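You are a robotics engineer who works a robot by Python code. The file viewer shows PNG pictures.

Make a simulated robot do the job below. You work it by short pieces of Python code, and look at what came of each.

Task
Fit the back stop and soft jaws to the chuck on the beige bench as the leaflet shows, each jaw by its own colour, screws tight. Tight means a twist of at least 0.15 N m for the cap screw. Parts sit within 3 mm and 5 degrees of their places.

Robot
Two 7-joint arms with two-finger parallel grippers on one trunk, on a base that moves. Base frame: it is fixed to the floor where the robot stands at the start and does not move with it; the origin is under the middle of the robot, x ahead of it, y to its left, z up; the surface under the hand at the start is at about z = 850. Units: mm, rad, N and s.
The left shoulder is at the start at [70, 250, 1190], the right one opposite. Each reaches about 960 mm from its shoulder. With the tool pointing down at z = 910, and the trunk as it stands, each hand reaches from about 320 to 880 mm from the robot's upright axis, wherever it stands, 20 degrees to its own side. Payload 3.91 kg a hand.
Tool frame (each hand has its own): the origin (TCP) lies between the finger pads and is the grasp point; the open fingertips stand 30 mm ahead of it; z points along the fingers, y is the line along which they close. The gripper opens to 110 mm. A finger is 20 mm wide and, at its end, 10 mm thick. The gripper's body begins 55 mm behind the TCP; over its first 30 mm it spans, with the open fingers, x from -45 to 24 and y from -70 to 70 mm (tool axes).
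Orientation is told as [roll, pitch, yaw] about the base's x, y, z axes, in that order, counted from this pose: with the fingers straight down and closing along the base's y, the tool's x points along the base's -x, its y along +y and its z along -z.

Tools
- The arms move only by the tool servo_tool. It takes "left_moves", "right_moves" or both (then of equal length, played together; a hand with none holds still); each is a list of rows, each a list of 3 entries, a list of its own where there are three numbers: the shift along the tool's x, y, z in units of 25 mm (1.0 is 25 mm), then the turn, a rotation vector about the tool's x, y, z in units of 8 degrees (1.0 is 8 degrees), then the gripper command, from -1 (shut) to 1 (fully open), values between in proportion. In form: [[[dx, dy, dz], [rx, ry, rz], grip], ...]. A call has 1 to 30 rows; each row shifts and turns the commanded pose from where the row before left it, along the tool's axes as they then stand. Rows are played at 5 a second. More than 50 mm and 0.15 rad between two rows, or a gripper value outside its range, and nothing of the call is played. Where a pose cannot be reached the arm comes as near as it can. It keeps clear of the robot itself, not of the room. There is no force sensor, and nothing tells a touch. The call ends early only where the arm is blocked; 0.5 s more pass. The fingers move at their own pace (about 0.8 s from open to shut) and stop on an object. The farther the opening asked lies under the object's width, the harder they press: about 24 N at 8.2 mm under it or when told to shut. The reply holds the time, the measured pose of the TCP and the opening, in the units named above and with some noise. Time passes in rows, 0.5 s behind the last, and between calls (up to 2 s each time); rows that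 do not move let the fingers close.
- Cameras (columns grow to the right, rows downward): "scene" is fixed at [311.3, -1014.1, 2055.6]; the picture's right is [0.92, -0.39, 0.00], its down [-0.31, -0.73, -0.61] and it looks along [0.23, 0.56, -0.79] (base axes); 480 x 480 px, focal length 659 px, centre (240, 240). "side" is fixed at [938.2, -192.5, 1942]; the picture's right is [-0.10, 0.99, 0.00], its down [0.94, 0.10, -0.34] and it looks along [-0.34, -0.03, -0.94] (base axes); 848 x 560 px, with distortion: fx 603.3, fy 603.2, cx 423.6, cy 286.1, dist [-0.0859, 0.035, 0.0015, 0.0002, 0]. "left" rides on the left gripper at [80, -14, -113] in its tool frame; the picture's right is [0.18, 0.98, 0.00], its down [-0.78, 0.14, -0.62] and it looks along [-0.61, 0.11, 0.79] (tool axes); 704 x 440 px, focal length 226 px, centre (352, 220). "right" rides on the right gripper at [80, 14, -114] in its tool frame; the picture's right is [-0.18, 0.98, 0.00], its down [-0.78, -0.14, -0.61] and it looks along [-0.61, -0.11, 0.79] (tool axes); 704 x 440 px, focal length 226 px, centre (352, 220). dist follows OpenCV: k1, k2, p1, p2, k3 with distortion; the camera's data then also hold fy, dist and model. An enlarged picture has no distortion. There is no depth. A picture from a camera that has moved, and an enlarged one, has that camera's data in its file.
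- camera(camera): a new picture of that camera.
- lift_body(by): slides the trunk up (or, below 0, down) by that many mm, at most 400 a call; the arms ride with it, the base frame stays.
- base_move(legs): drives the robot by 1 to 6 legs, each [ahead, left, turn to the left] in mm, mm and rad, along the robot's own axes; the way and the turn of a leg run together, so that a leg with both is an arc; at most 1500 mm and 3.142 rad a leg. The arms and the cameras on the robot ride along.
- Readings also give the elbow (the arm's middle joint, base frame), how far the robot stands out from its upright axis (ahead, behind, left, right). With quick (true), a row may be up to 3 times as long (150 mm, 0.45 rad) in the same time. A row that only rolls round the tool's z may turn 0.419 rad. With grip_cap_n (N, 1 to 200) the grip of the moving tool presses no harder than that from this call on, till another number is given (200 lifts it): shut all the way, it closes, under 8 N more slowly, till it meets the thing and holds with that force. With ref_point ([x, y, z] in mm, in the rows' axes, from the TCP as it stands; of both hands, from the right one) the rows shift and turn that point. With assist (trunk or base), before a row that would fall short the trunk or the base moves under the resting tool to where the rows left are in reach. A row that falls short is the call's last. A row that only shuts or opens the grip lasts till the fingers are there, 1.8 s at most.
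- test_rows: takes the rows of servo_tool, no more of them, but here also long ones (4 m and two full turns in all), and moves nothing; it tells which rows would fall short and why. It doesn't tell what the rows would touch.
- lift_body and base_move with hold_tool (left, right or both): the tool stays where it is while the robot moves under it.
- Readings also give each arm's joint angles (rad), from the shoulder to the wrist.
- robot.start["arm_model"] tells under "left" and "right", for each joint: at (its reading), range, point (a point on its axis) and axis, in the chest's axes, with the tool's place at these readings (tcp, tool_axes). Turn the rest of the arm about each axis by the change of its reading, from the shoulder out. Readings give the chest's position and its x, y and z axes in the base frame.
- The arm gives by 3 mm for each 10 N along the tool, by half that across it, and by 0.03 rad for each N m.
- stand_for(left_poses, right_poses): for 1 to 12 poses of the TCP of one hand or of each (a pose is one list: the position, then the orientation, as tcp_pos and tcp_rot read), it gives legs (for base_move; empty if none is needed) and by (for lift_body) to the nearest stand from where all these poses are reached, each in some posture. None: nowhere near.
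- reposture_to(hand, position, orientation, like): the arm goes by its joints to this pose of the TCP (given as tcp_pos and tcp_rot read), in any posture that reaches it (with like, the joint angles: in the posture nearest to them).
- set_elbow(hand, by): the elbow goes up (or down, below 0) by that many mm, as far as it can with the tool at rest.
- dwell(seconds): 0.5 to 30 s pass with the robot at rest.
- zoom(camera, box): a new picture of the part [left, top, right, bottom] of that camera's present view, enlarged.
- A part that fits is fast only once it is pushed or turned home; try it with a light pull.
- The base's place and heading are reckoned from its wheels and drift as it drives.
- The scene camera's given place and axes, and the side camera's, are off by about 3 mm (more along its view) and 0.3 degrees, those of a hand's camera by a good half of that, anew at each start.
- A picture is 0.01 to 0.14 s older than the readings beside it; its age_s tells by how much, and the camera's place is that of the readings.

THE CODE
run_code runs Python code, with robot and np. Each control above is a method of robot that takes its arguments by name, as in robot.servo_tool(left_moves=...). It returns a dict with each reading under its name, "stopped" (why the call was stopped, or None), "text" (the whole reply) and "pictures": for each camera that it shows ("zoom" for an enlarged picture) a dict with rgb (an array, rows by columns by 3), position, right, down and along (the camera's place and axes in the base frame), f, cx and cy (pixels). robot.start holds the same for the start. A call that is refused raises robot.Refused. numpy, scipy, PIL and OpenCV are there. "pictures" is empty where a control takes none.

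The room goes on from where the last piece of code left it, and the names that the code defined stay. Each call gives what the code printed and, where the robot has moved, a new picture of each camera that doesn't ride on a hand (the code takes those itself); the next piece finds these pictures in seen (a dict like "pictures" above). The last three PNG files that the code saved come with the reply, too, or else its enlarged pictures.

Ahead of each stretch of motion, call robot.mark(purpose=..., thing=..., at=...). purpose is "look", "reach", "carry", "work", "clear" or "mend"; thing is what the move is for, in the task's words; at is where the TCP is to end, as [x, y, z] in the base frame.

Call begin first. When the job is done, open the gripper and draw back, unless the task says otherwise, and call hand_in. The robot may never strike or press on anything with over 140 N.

Request:
begin()

```text
The code runs in /workdir/runs/start0.
time: 0.0
left_tcp_pos: [577.8, -20.0, 1210.6]
left_tcp_rot: [0.001, 0.001, 0.0]
left_finger_gap: 110.0
left_joint angles: [1.861, 0.218, -1.408, 1.429, -1.318, 1.826, -1.876]
left_elbow: [445.4, 319.3, 1307.4]
right_tcp_pos: [476.8, -422.6, 1178.9]
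right_tcp_rot: [0.0, 0.0, -0.002]
right_finger_gap: 110.0
right_joint angles: [-0.215, 2.171, 0.328, 1.925, 2.143, -1.431, 0.482]
right_elbow: [138.6, -574.5, 1412.5]
trunk travel left (down, up): [-625.0, 315.0]
robot x, y, heading: [1.0, -0.7, -0.0]
stands out: [627.0, 290.0, 389.0, 665.0]
chest position: [4.9, -2.7, 1189.8]
chest axes: [[1.0, 0.0, -0.0036], [0.0, 1.0, 0.0015], [0.0036, -0.0015, 1.0]]
at 0 s; pictures: scene, side
```

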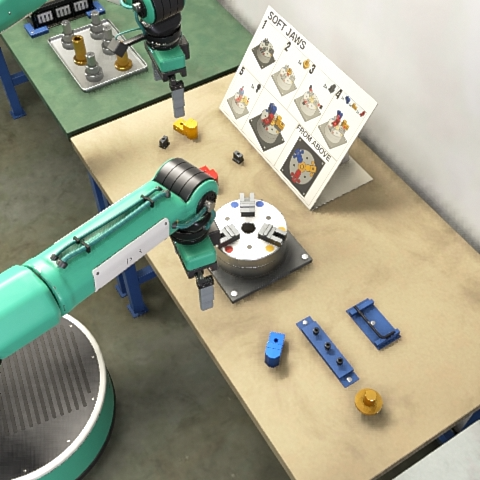

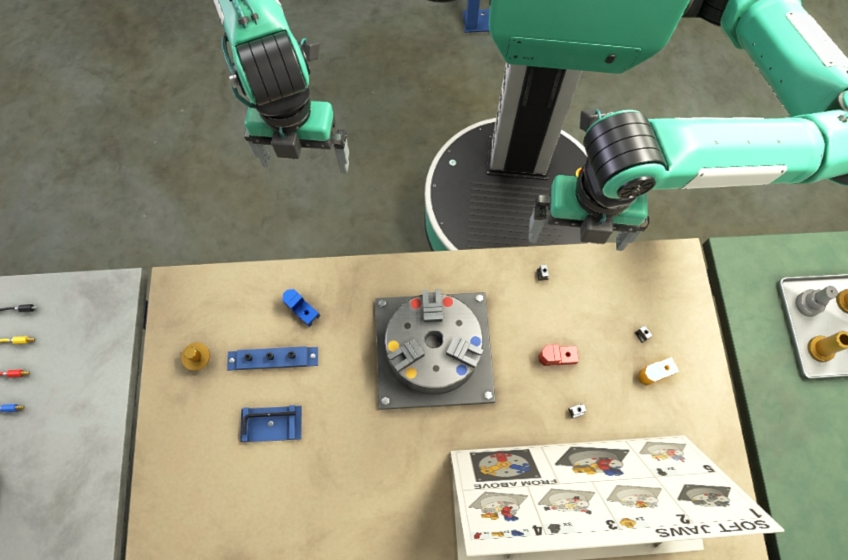

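```python
from PIL import Image
import cv2, json
print(robot.start.keys())
print(robot.start['arm_model'])
def save(p,name):
    Image.fromarray(p['rgb']).save(name)
r=robot.zoom(camera='scene',box=[210,0,390,210]); z=r['pictures']['zoom']; print(z['rgb'].shape, {k:v for k,v in z.items() if k!='rgb'}); save(z,'z1.png')
r=robot.zoom(camera='side',box=[440,425,790,560]); z=r['pictures']['zoom']; print(z['rgb'].shape); Image.fromarray(z['rgb'][::-1,::-1]).save('z2.png')
r=robot.zoom(camera='side',box=[364,275,504,415]); z=r['pictures']['zoom']; print(z['rgb'].shape); save(z,'z3.png')
```

```text
dict_keys(['stopped', 'text', 'time', 'left_tcp_pos', 'left_tcp_rot', 'left_finger_gap', 'left_joint angles', 'left_elbow', 'right_tcp_pos', 'right_tcp_rot', 'right_finger_gap', 'right_joint angles', 'right_elbow', 'trunk travel left (down, up)', 'robot x, y, heading', 'stands out', 'chest position', 'chest axes', 'pictures', 'arm_model'])
{'left': {'at': [1.85982, 0.21886, -1.40883, 1.4289, -1.3172, 1.82509, -1.87588], 'range': [[-1.15192, 2.96706], [-0.40143, 2.56563], [-2.56563, 2.56563], [0.03491, 2.51327], [-2.86234, 2.86234], [-2.00713, 2.00713], [-3.00197, 3.00197]], 'point': [[65.8, 176.2, 0.3], [65.8, 251.8, 0.2], [177.9, 277.9, 33.9], [442.8, 319.6, 117.1], [495.1, 217.4, 152.2], [567.8, -14.8, 216.5], [568.2, -14.9, 161.5]], 'axis': [[0.0, -1.0, 0.0015], [-0.2885, 0.0014, 0.9575], [-0.9346, -0.2176, -0.2813], [0.3182, -0.1588, -0.9346], [-0.2892, 0.9226, -0.2553], [0.9538, 0.3005, 0.0053], [-0.0062, 0.002, 1.0]], 'slides': [False, False, False, False, False, False, False], 'tcp': [569.0, -15.1, 26.5], 'tool_axes': [[-1.0, -0.0002, -0.0062], [-0.0001, 1.0, -0.002], [0.0062, -0.002, -1.0]]}, 'right': {'at': [-0.2152, 2.17119, 0.32882, 1.9258, 2.14257, -1.43065, 0.48119], 'range':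 [[-1.15192, 2.96706], [-0.40143, 2.56563], [-2.56563, 2.56563], [0.03491, 2.51327], [-2.86234, 2.86234], [-2.00713, 2.00713], [-3.00197, 3.00197]], 'point': [[65.7, -172.6, 0.8], [65.7, -248.2, 0.9], [80.0, -347.1, 67.4], [132.8, -574.3, 223.6], [245.9, -534.3, 218.5], [467.0, -419.1, 184.6], [467.4, -419.3, 129.6]], 'axis': [[0.0, -1.0, 0.0015], [-0.9777, 0.0003, 0.21], [0.1186, -0.8243, 0.5536], [-0.1518, 0.5359, 0.8305], [0.8788, 0.4577, -0.1347], [0.4625, -0.8866, 0.0051], [0.0068, -0.0022, -1.0]], 'slides': [False, False, False, False, False, False, False], 'tcp': [468.3, -419.6, -5.4], 'tool_axes': [[-1.0, 0.0003, -0.0068], [0.0003, 1.0, -0.0022], [0.0068, -0.0022, -1.0]]}}
(480, 480, 3) {'position': array([  311.3, -1014.1,  2055.6]), 'right': array([ 0.922 , -0.3871,  0.    ]), 'down': array([-0.3077, -0.7329, -0.6067]), 'along': array([ 0.2349,  0.5594, -0.7949]), 'f': 1507.2, 'cx': 102.9, 'cy': 548.6, 'age_s': 0.032}
(565, 848, 3)
(565, 848, 3)
at 0 s; pictures: z1.png, z2.png, z3.png
```

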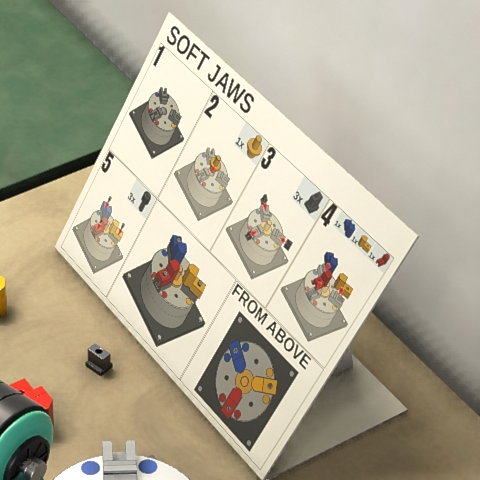

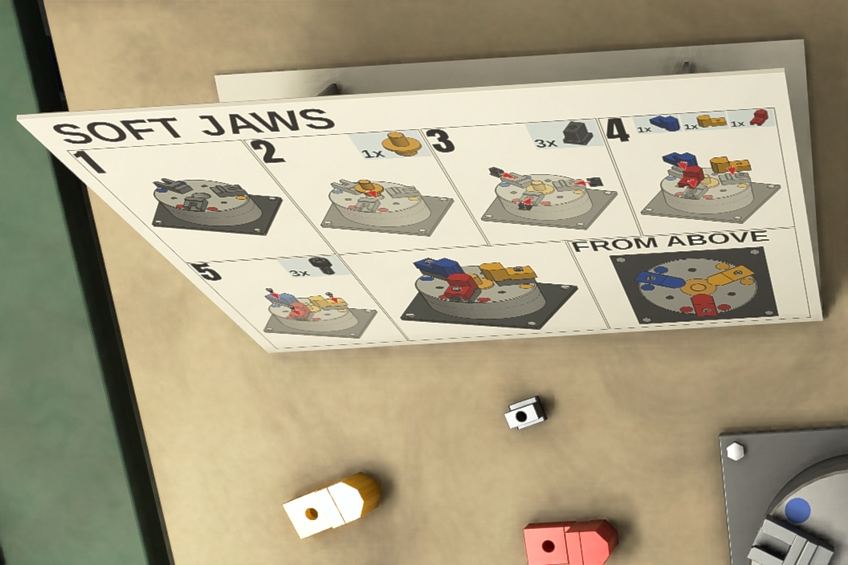

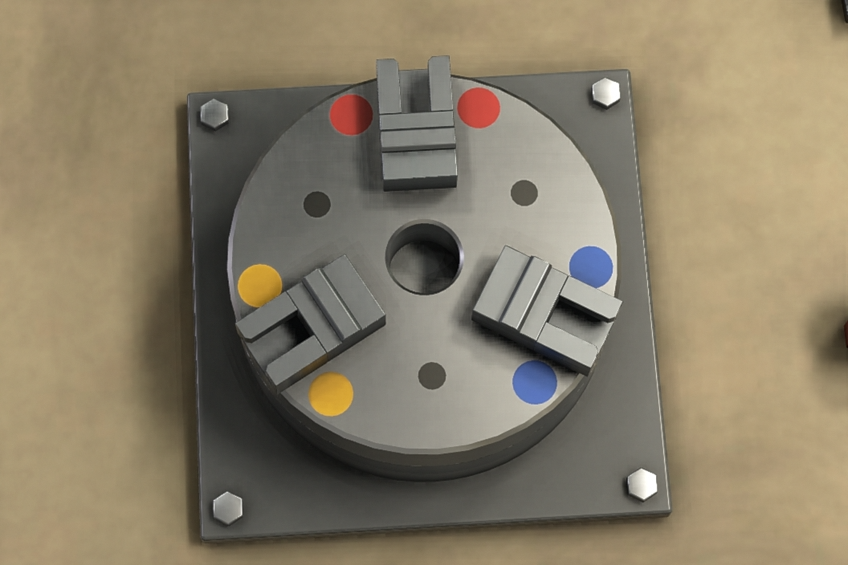

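```python
def Z(cam,box,name=None,flip=False):
    r=robot.zoom(camera=cam,box=box); z=r['pictures']['zoom']
    if name:
        Image.fromarray(z['rgb'][::-1,::-1] if flip else z['rgb']).save(name)
    return z
a=Z('scene',[262,35,342,115]); b=Z('scene',[300,75,380,155]); c=Z('scene',[215,70,295,150]); d=Z('scene',[265,120,345,200])
Image.fromarray(np.vstack([np.hstack([a['rgb'],b['rgb']]),np.hstack([c['rgb'],d['rgb']])])).resize((1400,1400),Image.LANCZOS).save('z1.png')
Z('side',[455,478,605,545],'z2.png',True)
Z('side',[570,478,720,545],'z3.png',True)
```

```text
at 0 s; pictures: z1.png, z2.png, z3.png
```

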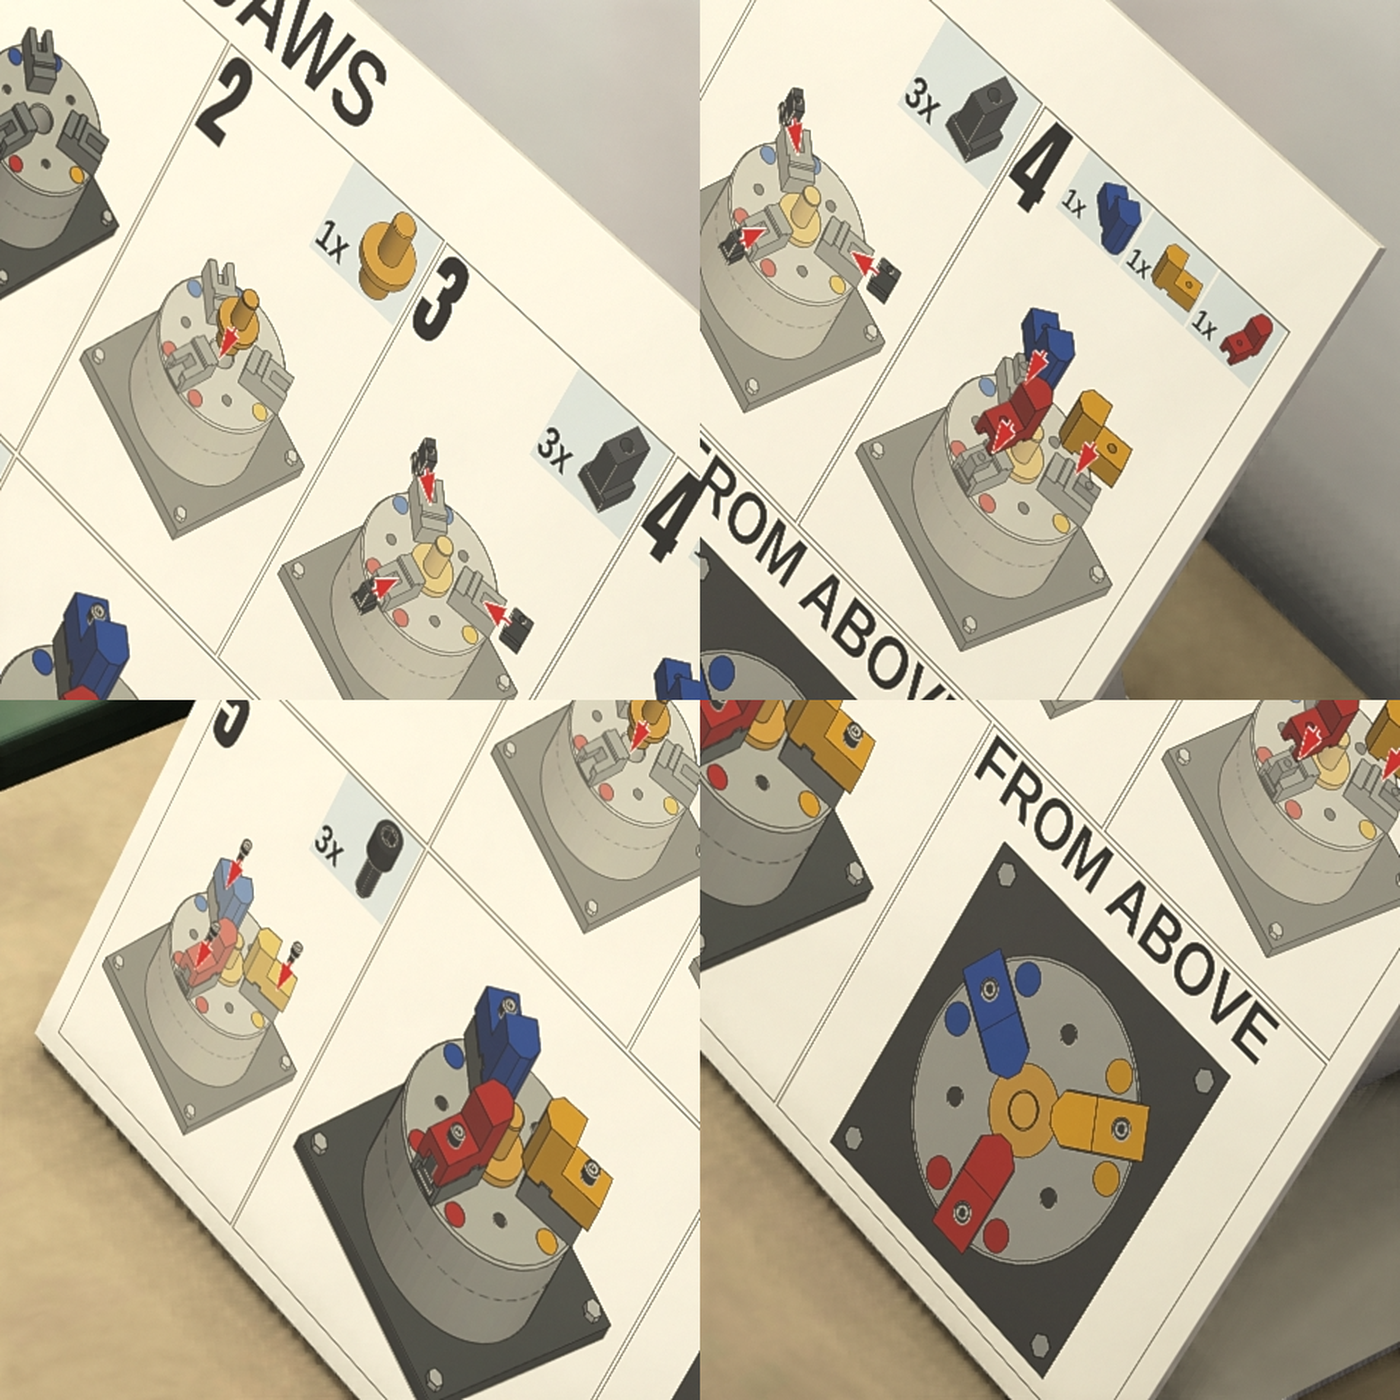

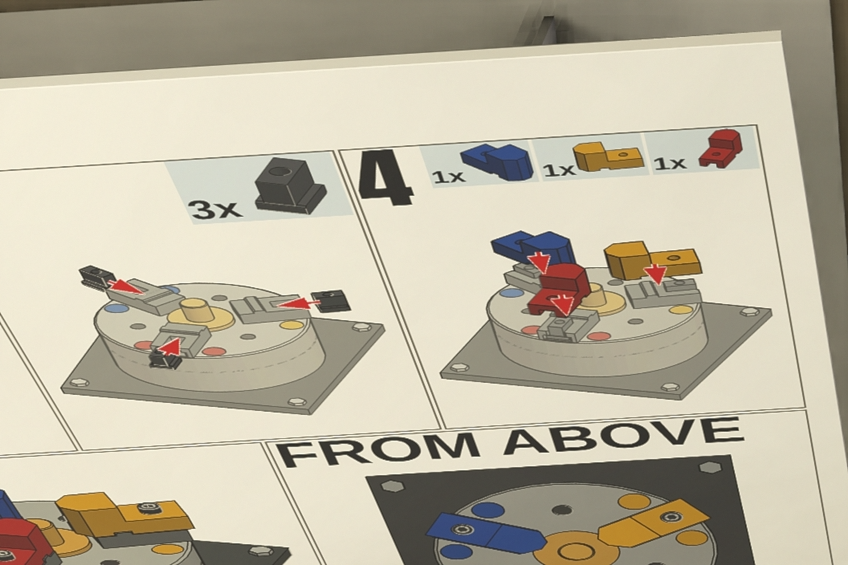

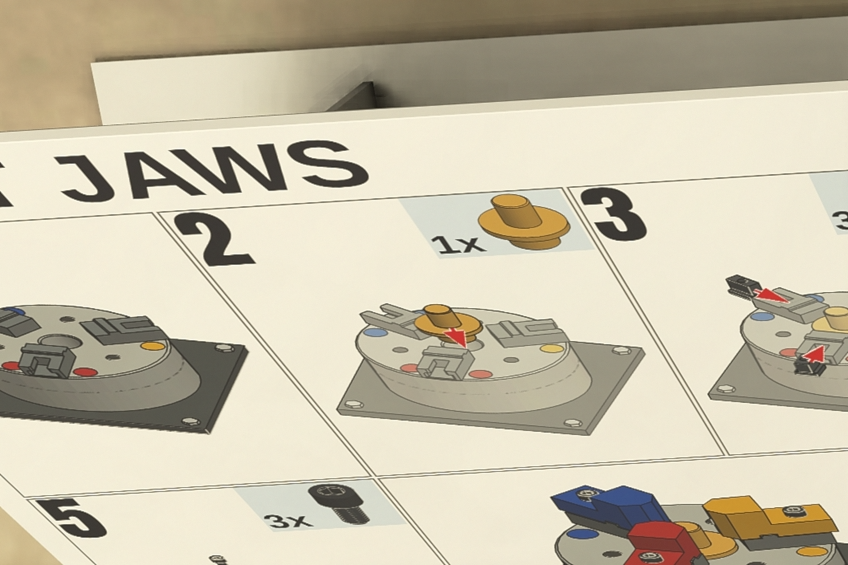

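```python
Z('side',[170,275,380,415],'z1.png')
Z('side',[215,370,335,450],'z2.png')
a=Z('scene',[330,285,410,365]); b=Z('scene',[290,310,370,390]); c=Z('scene',[330,360,410,440]); d=Z('scene',[235,310,315,390])
Image.fromarray(np.vstack([np.hstack([a['rgb'],b['rgb']]),np.hstack([c['rgb'],d['rgb']])])).resize((1400,1400),Image.LANCZOS).save('z3.png')
```

```text
at 0 s; pictures: z1.png, z2.png, z3.png
```

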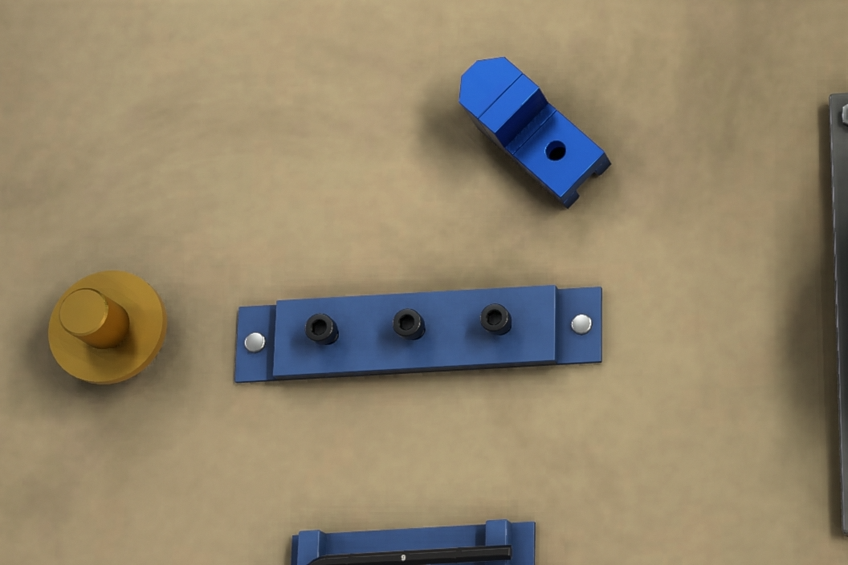

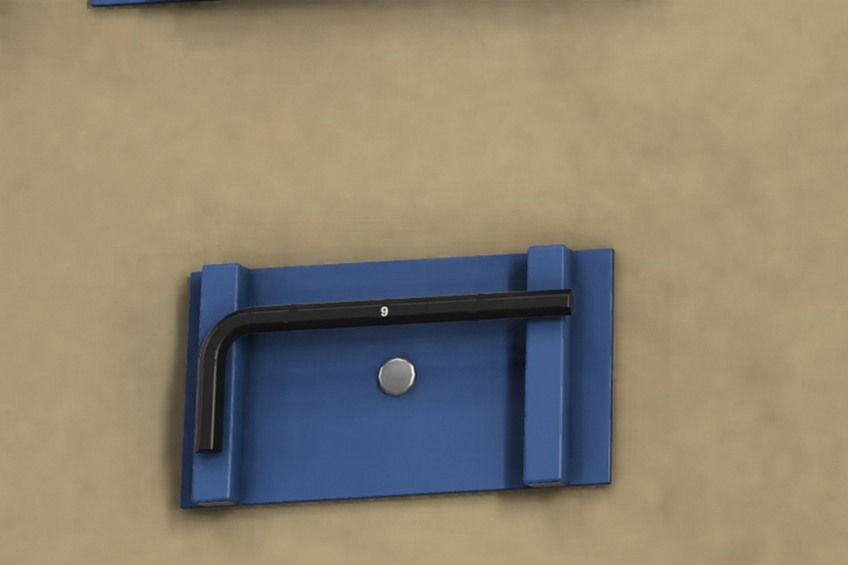

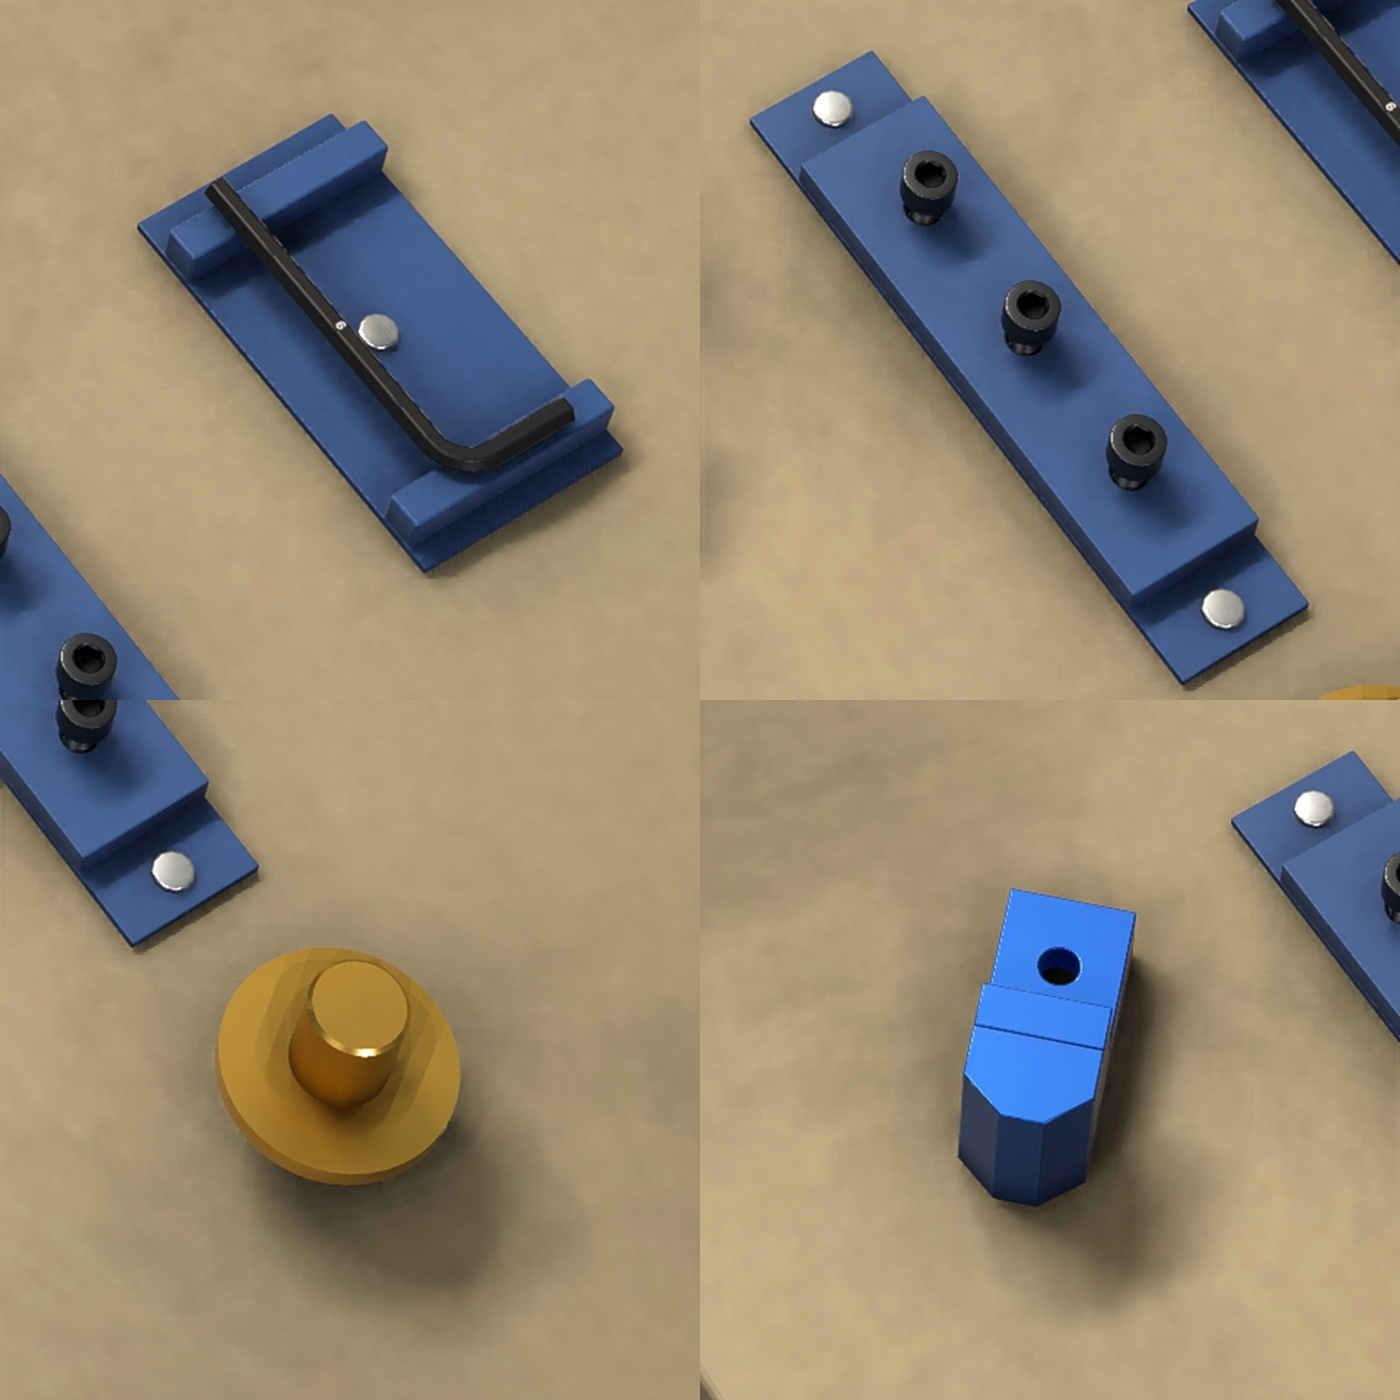

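```python
Z('side',[520,255,730,425],'z1.png')
a=Z('scene',[145,100,225,180]); b=Z('scene',[195,130,275,210]); c=Z('scene',[205,185,295,275]); d=Z('scene',[195,185,325,315])
Image.fromarray(np.vstack([np.hstack([a['rgb'],b['rgb']]),np.hstack([c['rgb'],d['rgb']])])).resize((1400,1400),Image.LANCZOS).save('z2.png')
ims=[]
for cx,cy in [(543,272),(643,334),(577,411)]:
    z=Z('side',[cx-30,cy-20,cx+30,cy+20]); ims.append(z['rgb'][:,140:700]); print(z['f'])
Image.fromarray(np.hstack(ims)).save('z3.png')
```

```text
8439.0
8239.7
8309.0
at 0 s; pictures: z1.png, z2.png, z3.png
```

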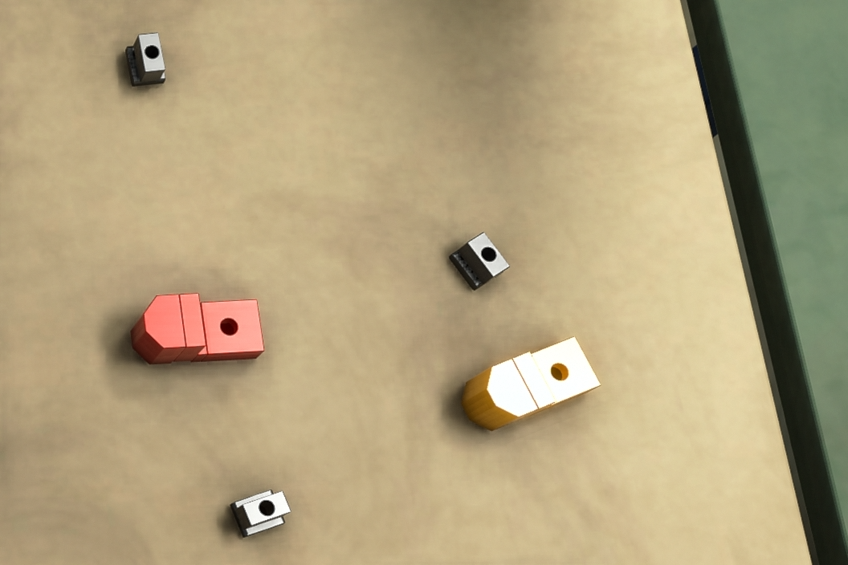

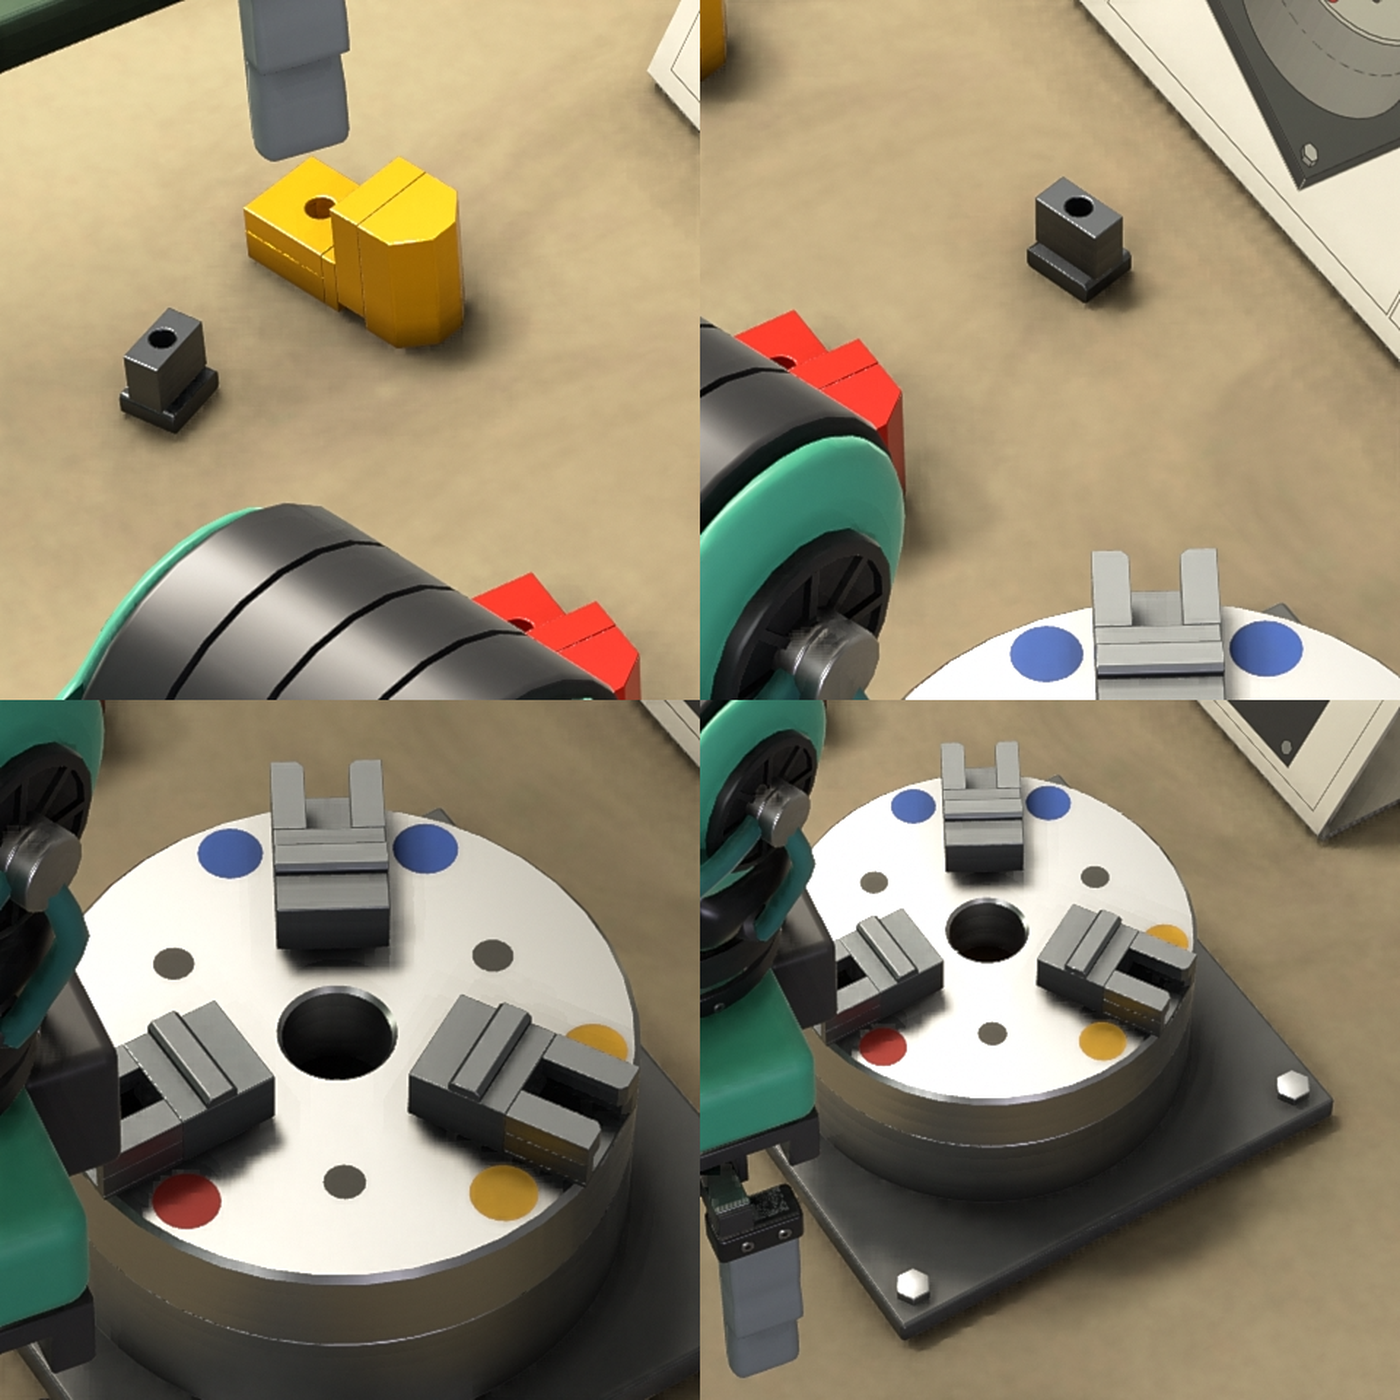

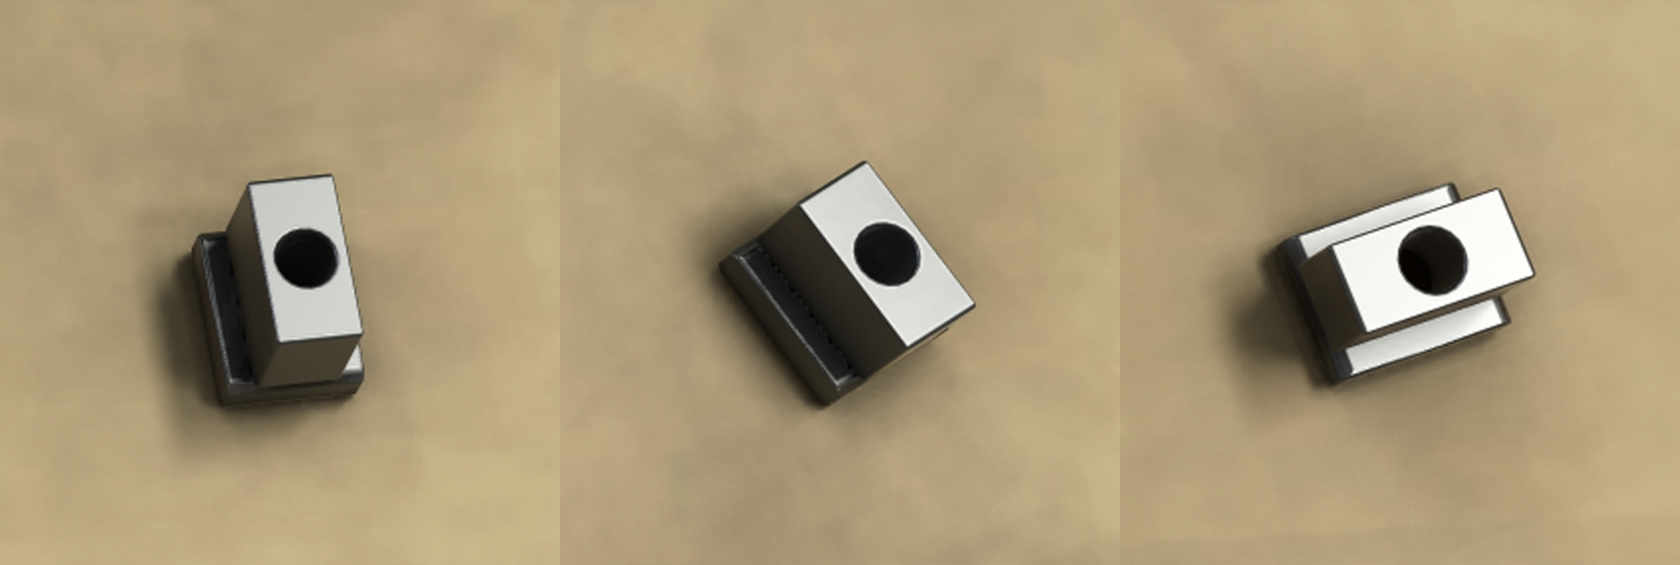

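```python
from scipy.spatial.transform import Rotation as Rot
from scipy.optimize import least_squares
np.set_printoptions(precision=2,suppress=True,linewidth=150)
L0=robot.camera(camera='left'); R0=robot.camera(camera='right')
print(L0['text']); 
pl=L0['pictures']['left']; pr=R0['pictures']['right']
print({k:v for k,v in pl.items() if k!='rgb'}); print({k:v for k,v in pr.items() if k!='rgb'})
print({k:v for k,v in robot.start['pictures']['side'].items() if k!='rgb'})
print({k:v for k,v in robot.start['pictures']['scene'].items() if k!='rgb'})
Image.fromarray(pl['rgb']).resize((1408,880),Image.LANCZOS).save('z1.png')
Image.fromarray(pr['rgb']).resize((1408,880),Image.LANCZOS).save('z2.png')
```

```text
taken
{'position': array([ 499.2,  -33.9, 1325.6]), 'right': array([-0.18,  0.98,  0.  ]), 'down': array([0.78, 0.14, 0.62]), 'along': array([ 0.6 ,  0.11, -0.79]), 'f': 226.3, 'cx': 352.0, 'cy': 220.0, 'age_s': 0.035}
{'position': array([ 397.7, -408.5, 1292.3]), 'right': array([0.18, 0.98, 0.  ]), 'down': array([ 0.78, -0.14,  0.61]), 'along': array([ 0.6 , -0.11, -0.79]), 'f': 226.3, 'cx': 352.0, 'cy': 220.0, 'age_s': 0.041}
{'position': array([ 938.2, -192.5, 1942. ]), 'right': array([-0.1 ,  0.99,  0.  ]), 'down': array([ 0.94,  0.1 , -0.34]), 'along': array([-0.34, -0.03, -0.94]), 'f': 603.3, 'cx': 423.6, 'cy': 286.1, 'fy': 603.2, 'dist': array([-0.09,  0.04,  0.  ,  0.  ,  0.  ]), 'model': 'radial', 'age_s': 0.039}
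{'position': array([  311.3, -1014.1,  2055.6]), 'right': array([ 0.92, -0.39,  0.  ]), 'down': array([-0.31, -0.73, -0.61]), 'along': array([ 0.23,  0.56, -0.79]), 'f': 659.4, 'cx': 240.0, 'cy': 240.0, 'age_s': 0.032}
at 0 s; pictures: z1.png, z2.png
```

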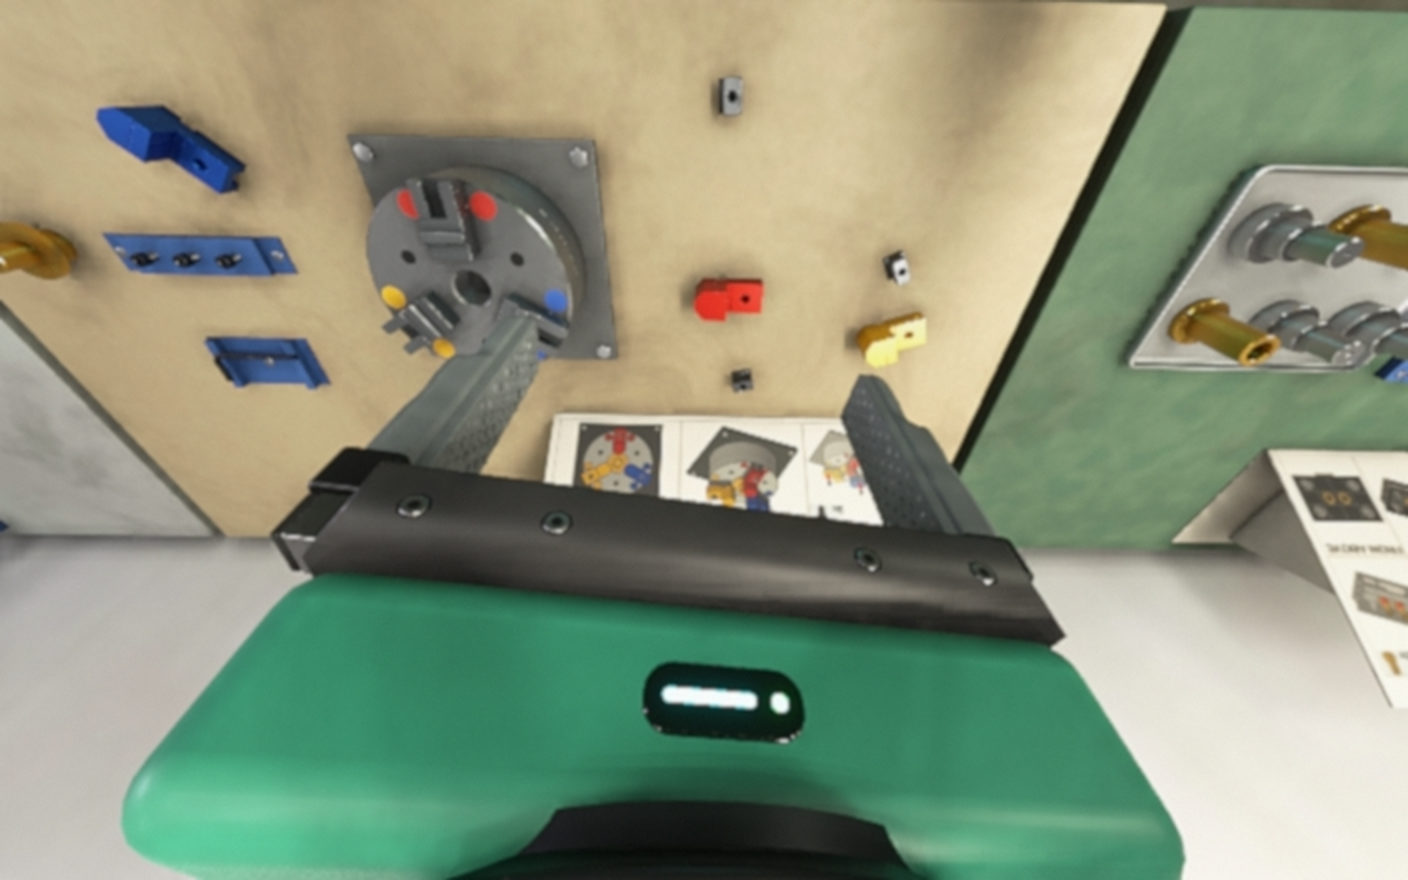

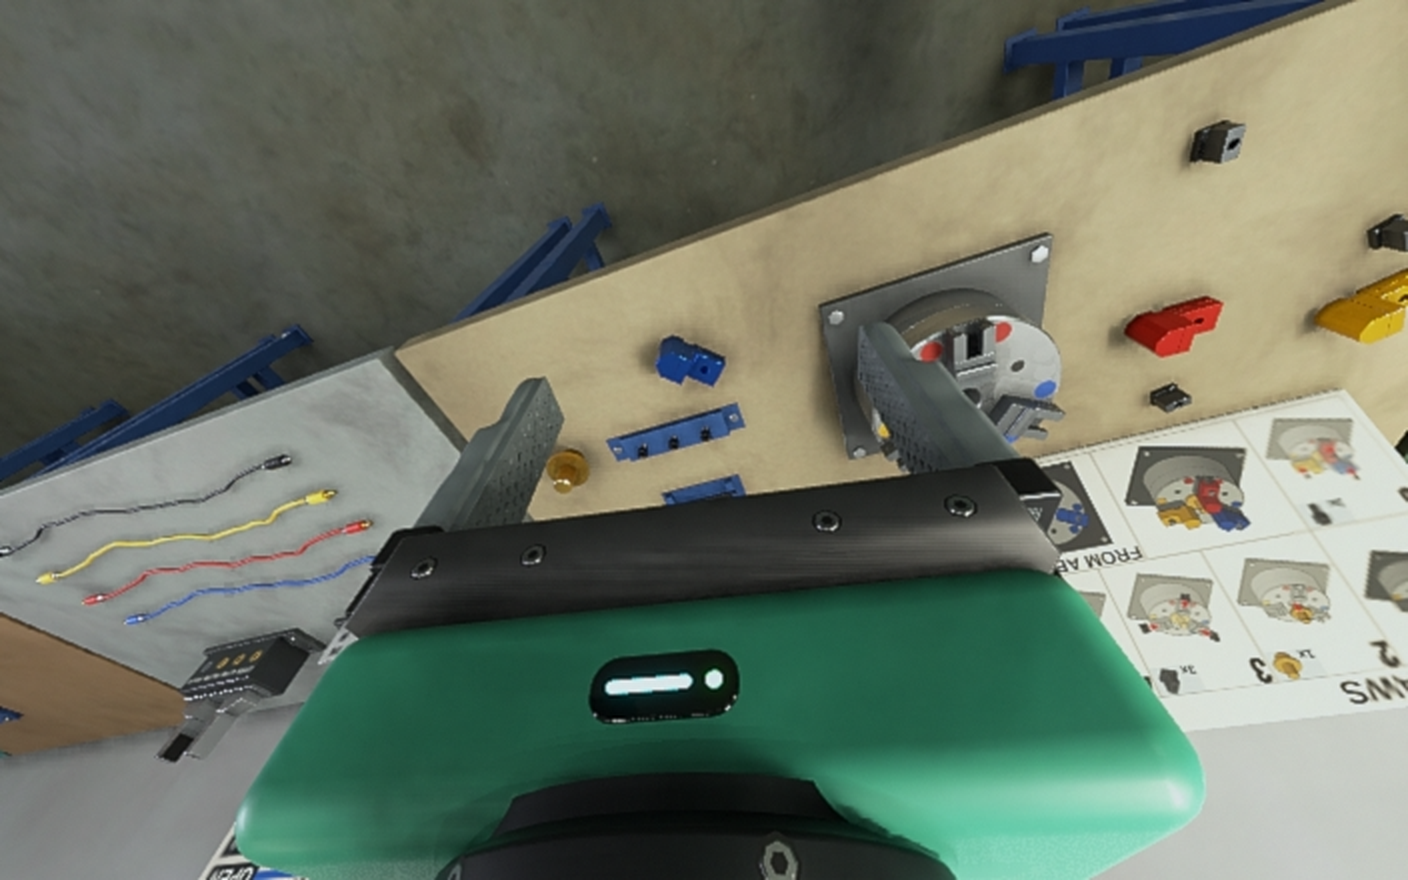

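```python
Zs={}
def Zk(key,cam,box,name=None,scale=1):
    r=robot.zoom(camera=cam,box=[float(b) for b in box]); z=dict(r['pictures']['zoom']); z['cam']=cam
    if cam in('left','right') and cam+'_tcp_pos' in r:
        z['tcp']=np.array(r[cam+'_tcp_pos']); z['rot']=np.array(r[cam+'_tcp_rot'])
    Zs[key]=z
    if name: 
        im=Image.fromarray(z['rgb'])
        if scale!=1: im=im.resize((int(im.width*scale),int(im.height*scale)),Image.LANCZOS)
        im.save(name)
    return z,r
z,r=Zk('sideC','side',[364,285,504,400],'z1.png',2); print(r.keys(), z['f'],z['cx'],z['cy'])
z,r=Zk('sceneC','scene',[205,185,295,275],'z2.png',2); print(z['f'])
z,r=Zk('leftC','left',[165,70,315,190],'z3.png',2); print(z['f'],z['rgb'].shape)
z,r=Zk('rightC','right',[400,110,560,240]); print(z['f'],z['rgb'].shape)
np.set_printoptions(precision=4)
print({k:v for k,v in z.items() if k!='rgb'})
np.set_printoptions(precision=2)
```

```text
dict_keys(['stopped', 'text', '4.90 times; it has an f, cx and cy of its own', 'pictures']) 2953.7 372.8 5.4
3516.8
829.8 (440, 704, 3)
766.0 (440, 704, 3)
{'position': array([ 397.7, -408.5, 1292.3]), 'right': array([0.1792, 0.9838, 0.0007]), 'down': array([ 0.7759, -0.1418,  0.6148]), 'along': array([ 0.6049, -0.1096, -0.7887]), 'f': 766.0, 'cx': -81.2, 'cy': 372.3, 'age_s': 0.041, 'cam': 'right'}
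at 0 s; pictures: z1.png, z2.png, z3.png
```

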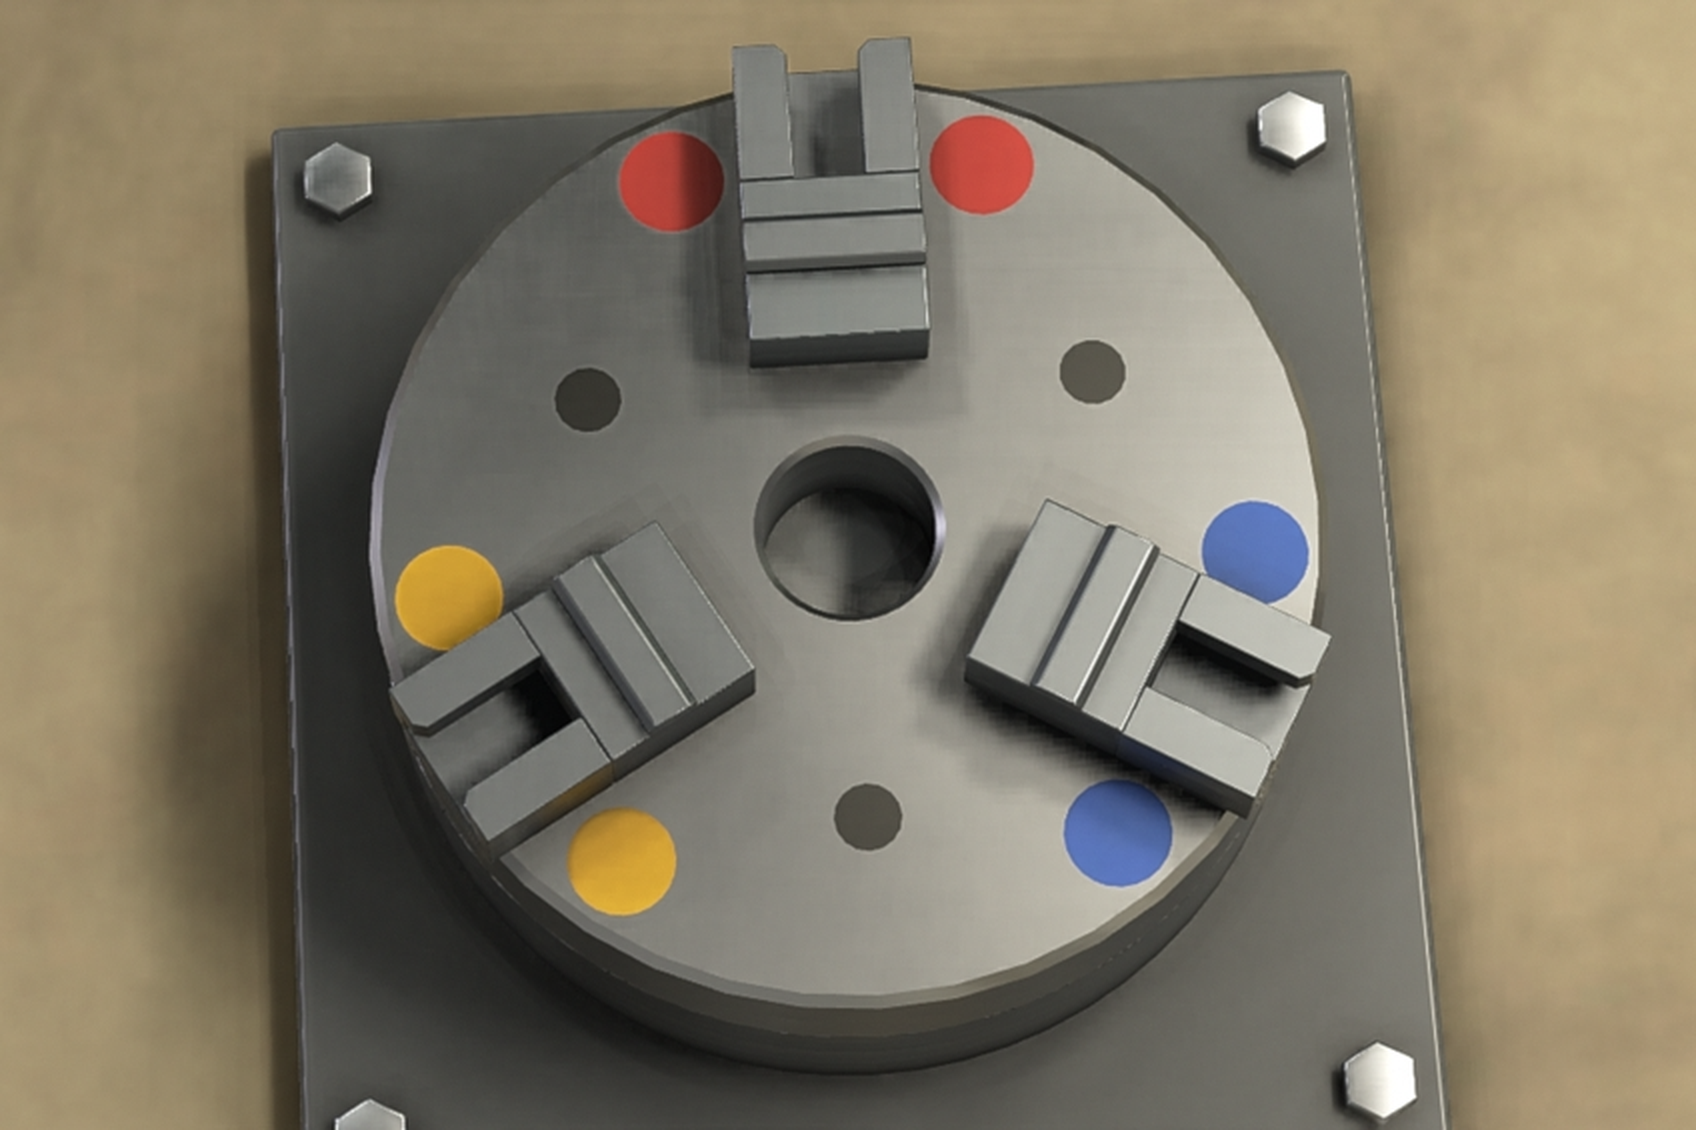

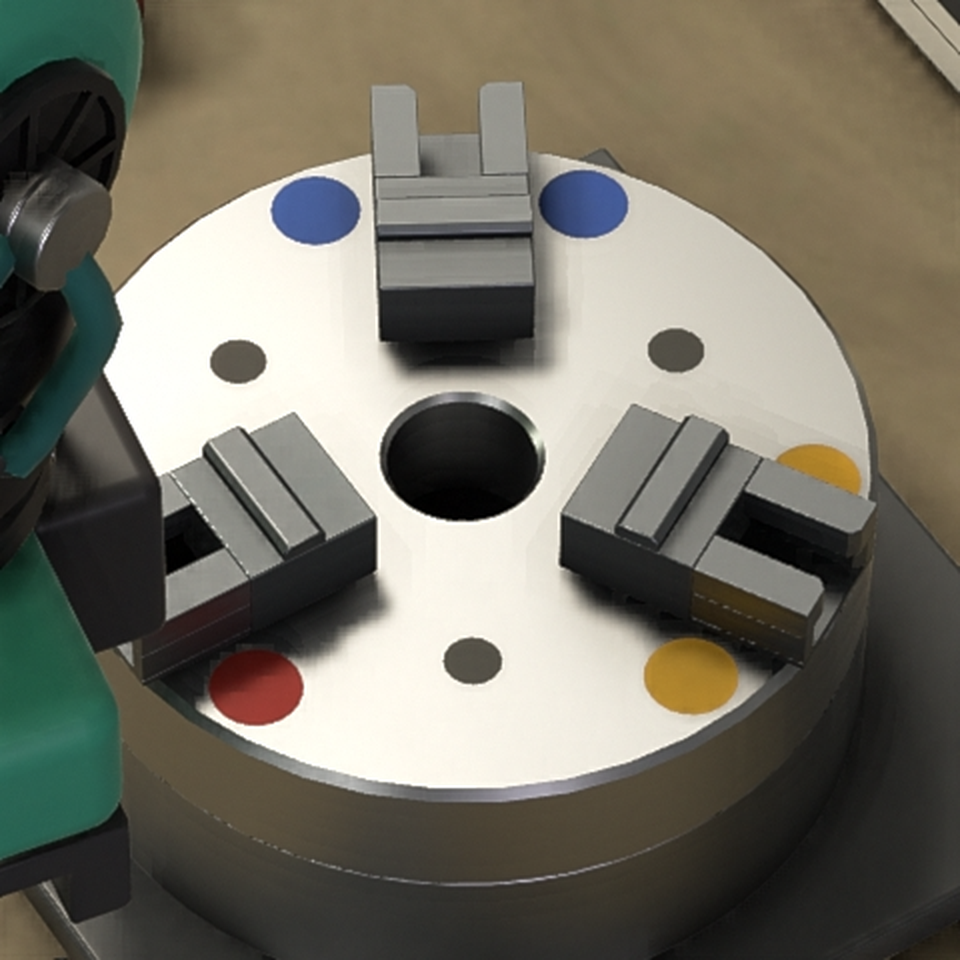

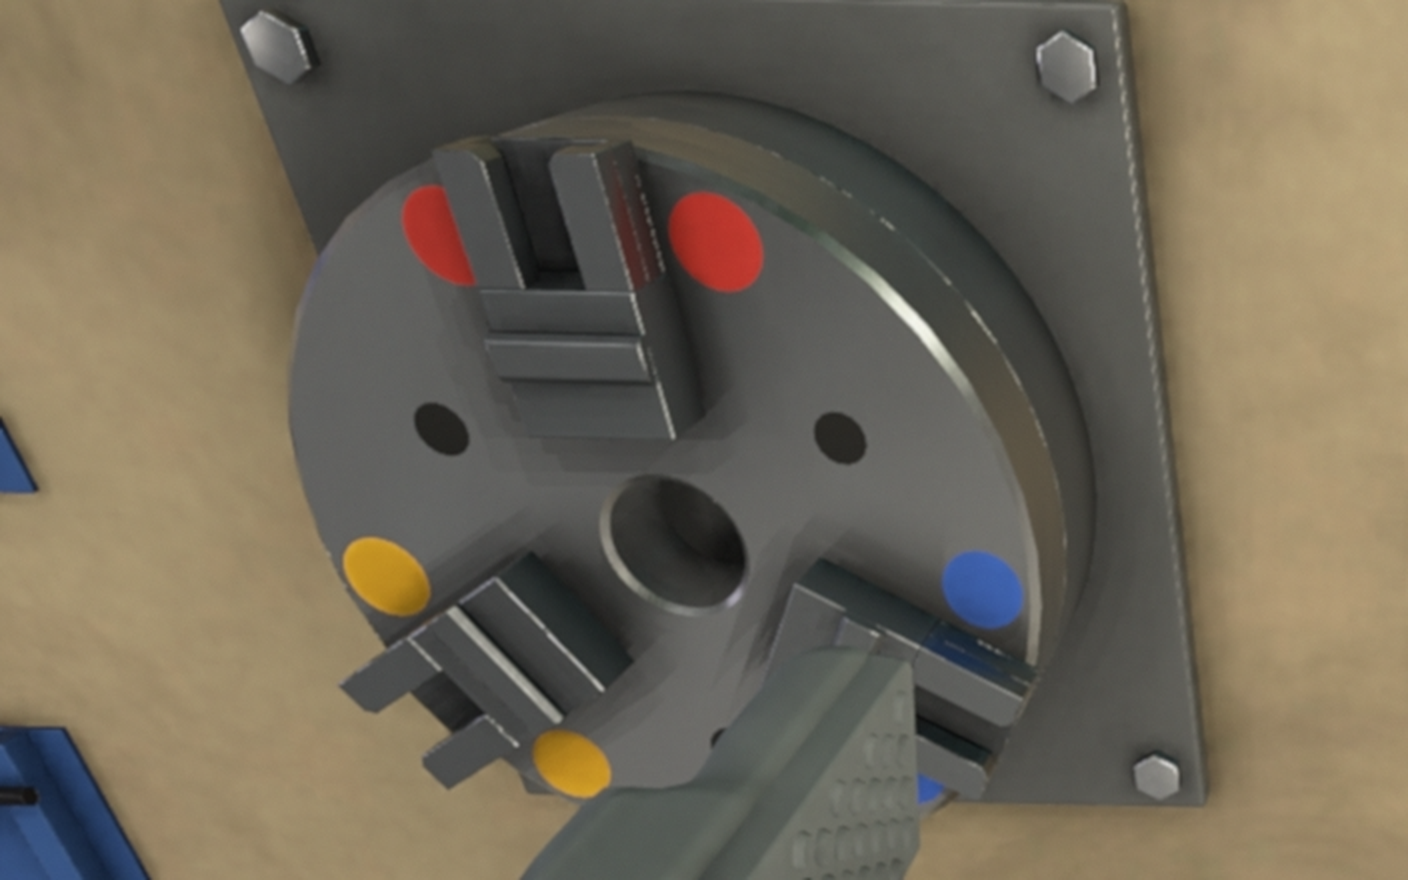

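```python
Image.fromarray(Zs['rightC']['rgb']).resize((1408,880),Image.LANCZOS).save('z1.png')
z,r=Zk('rightP','right',[260,155,400,260],'z2.png',2); print(z['f'])
z,r=Zk('leftP','left',[0,40,170,200],'z3.png',2); print(z['f'])
```

```text
948.4
622.4
at 0 s; pictures: z1.png, z2.png, z3.png
```

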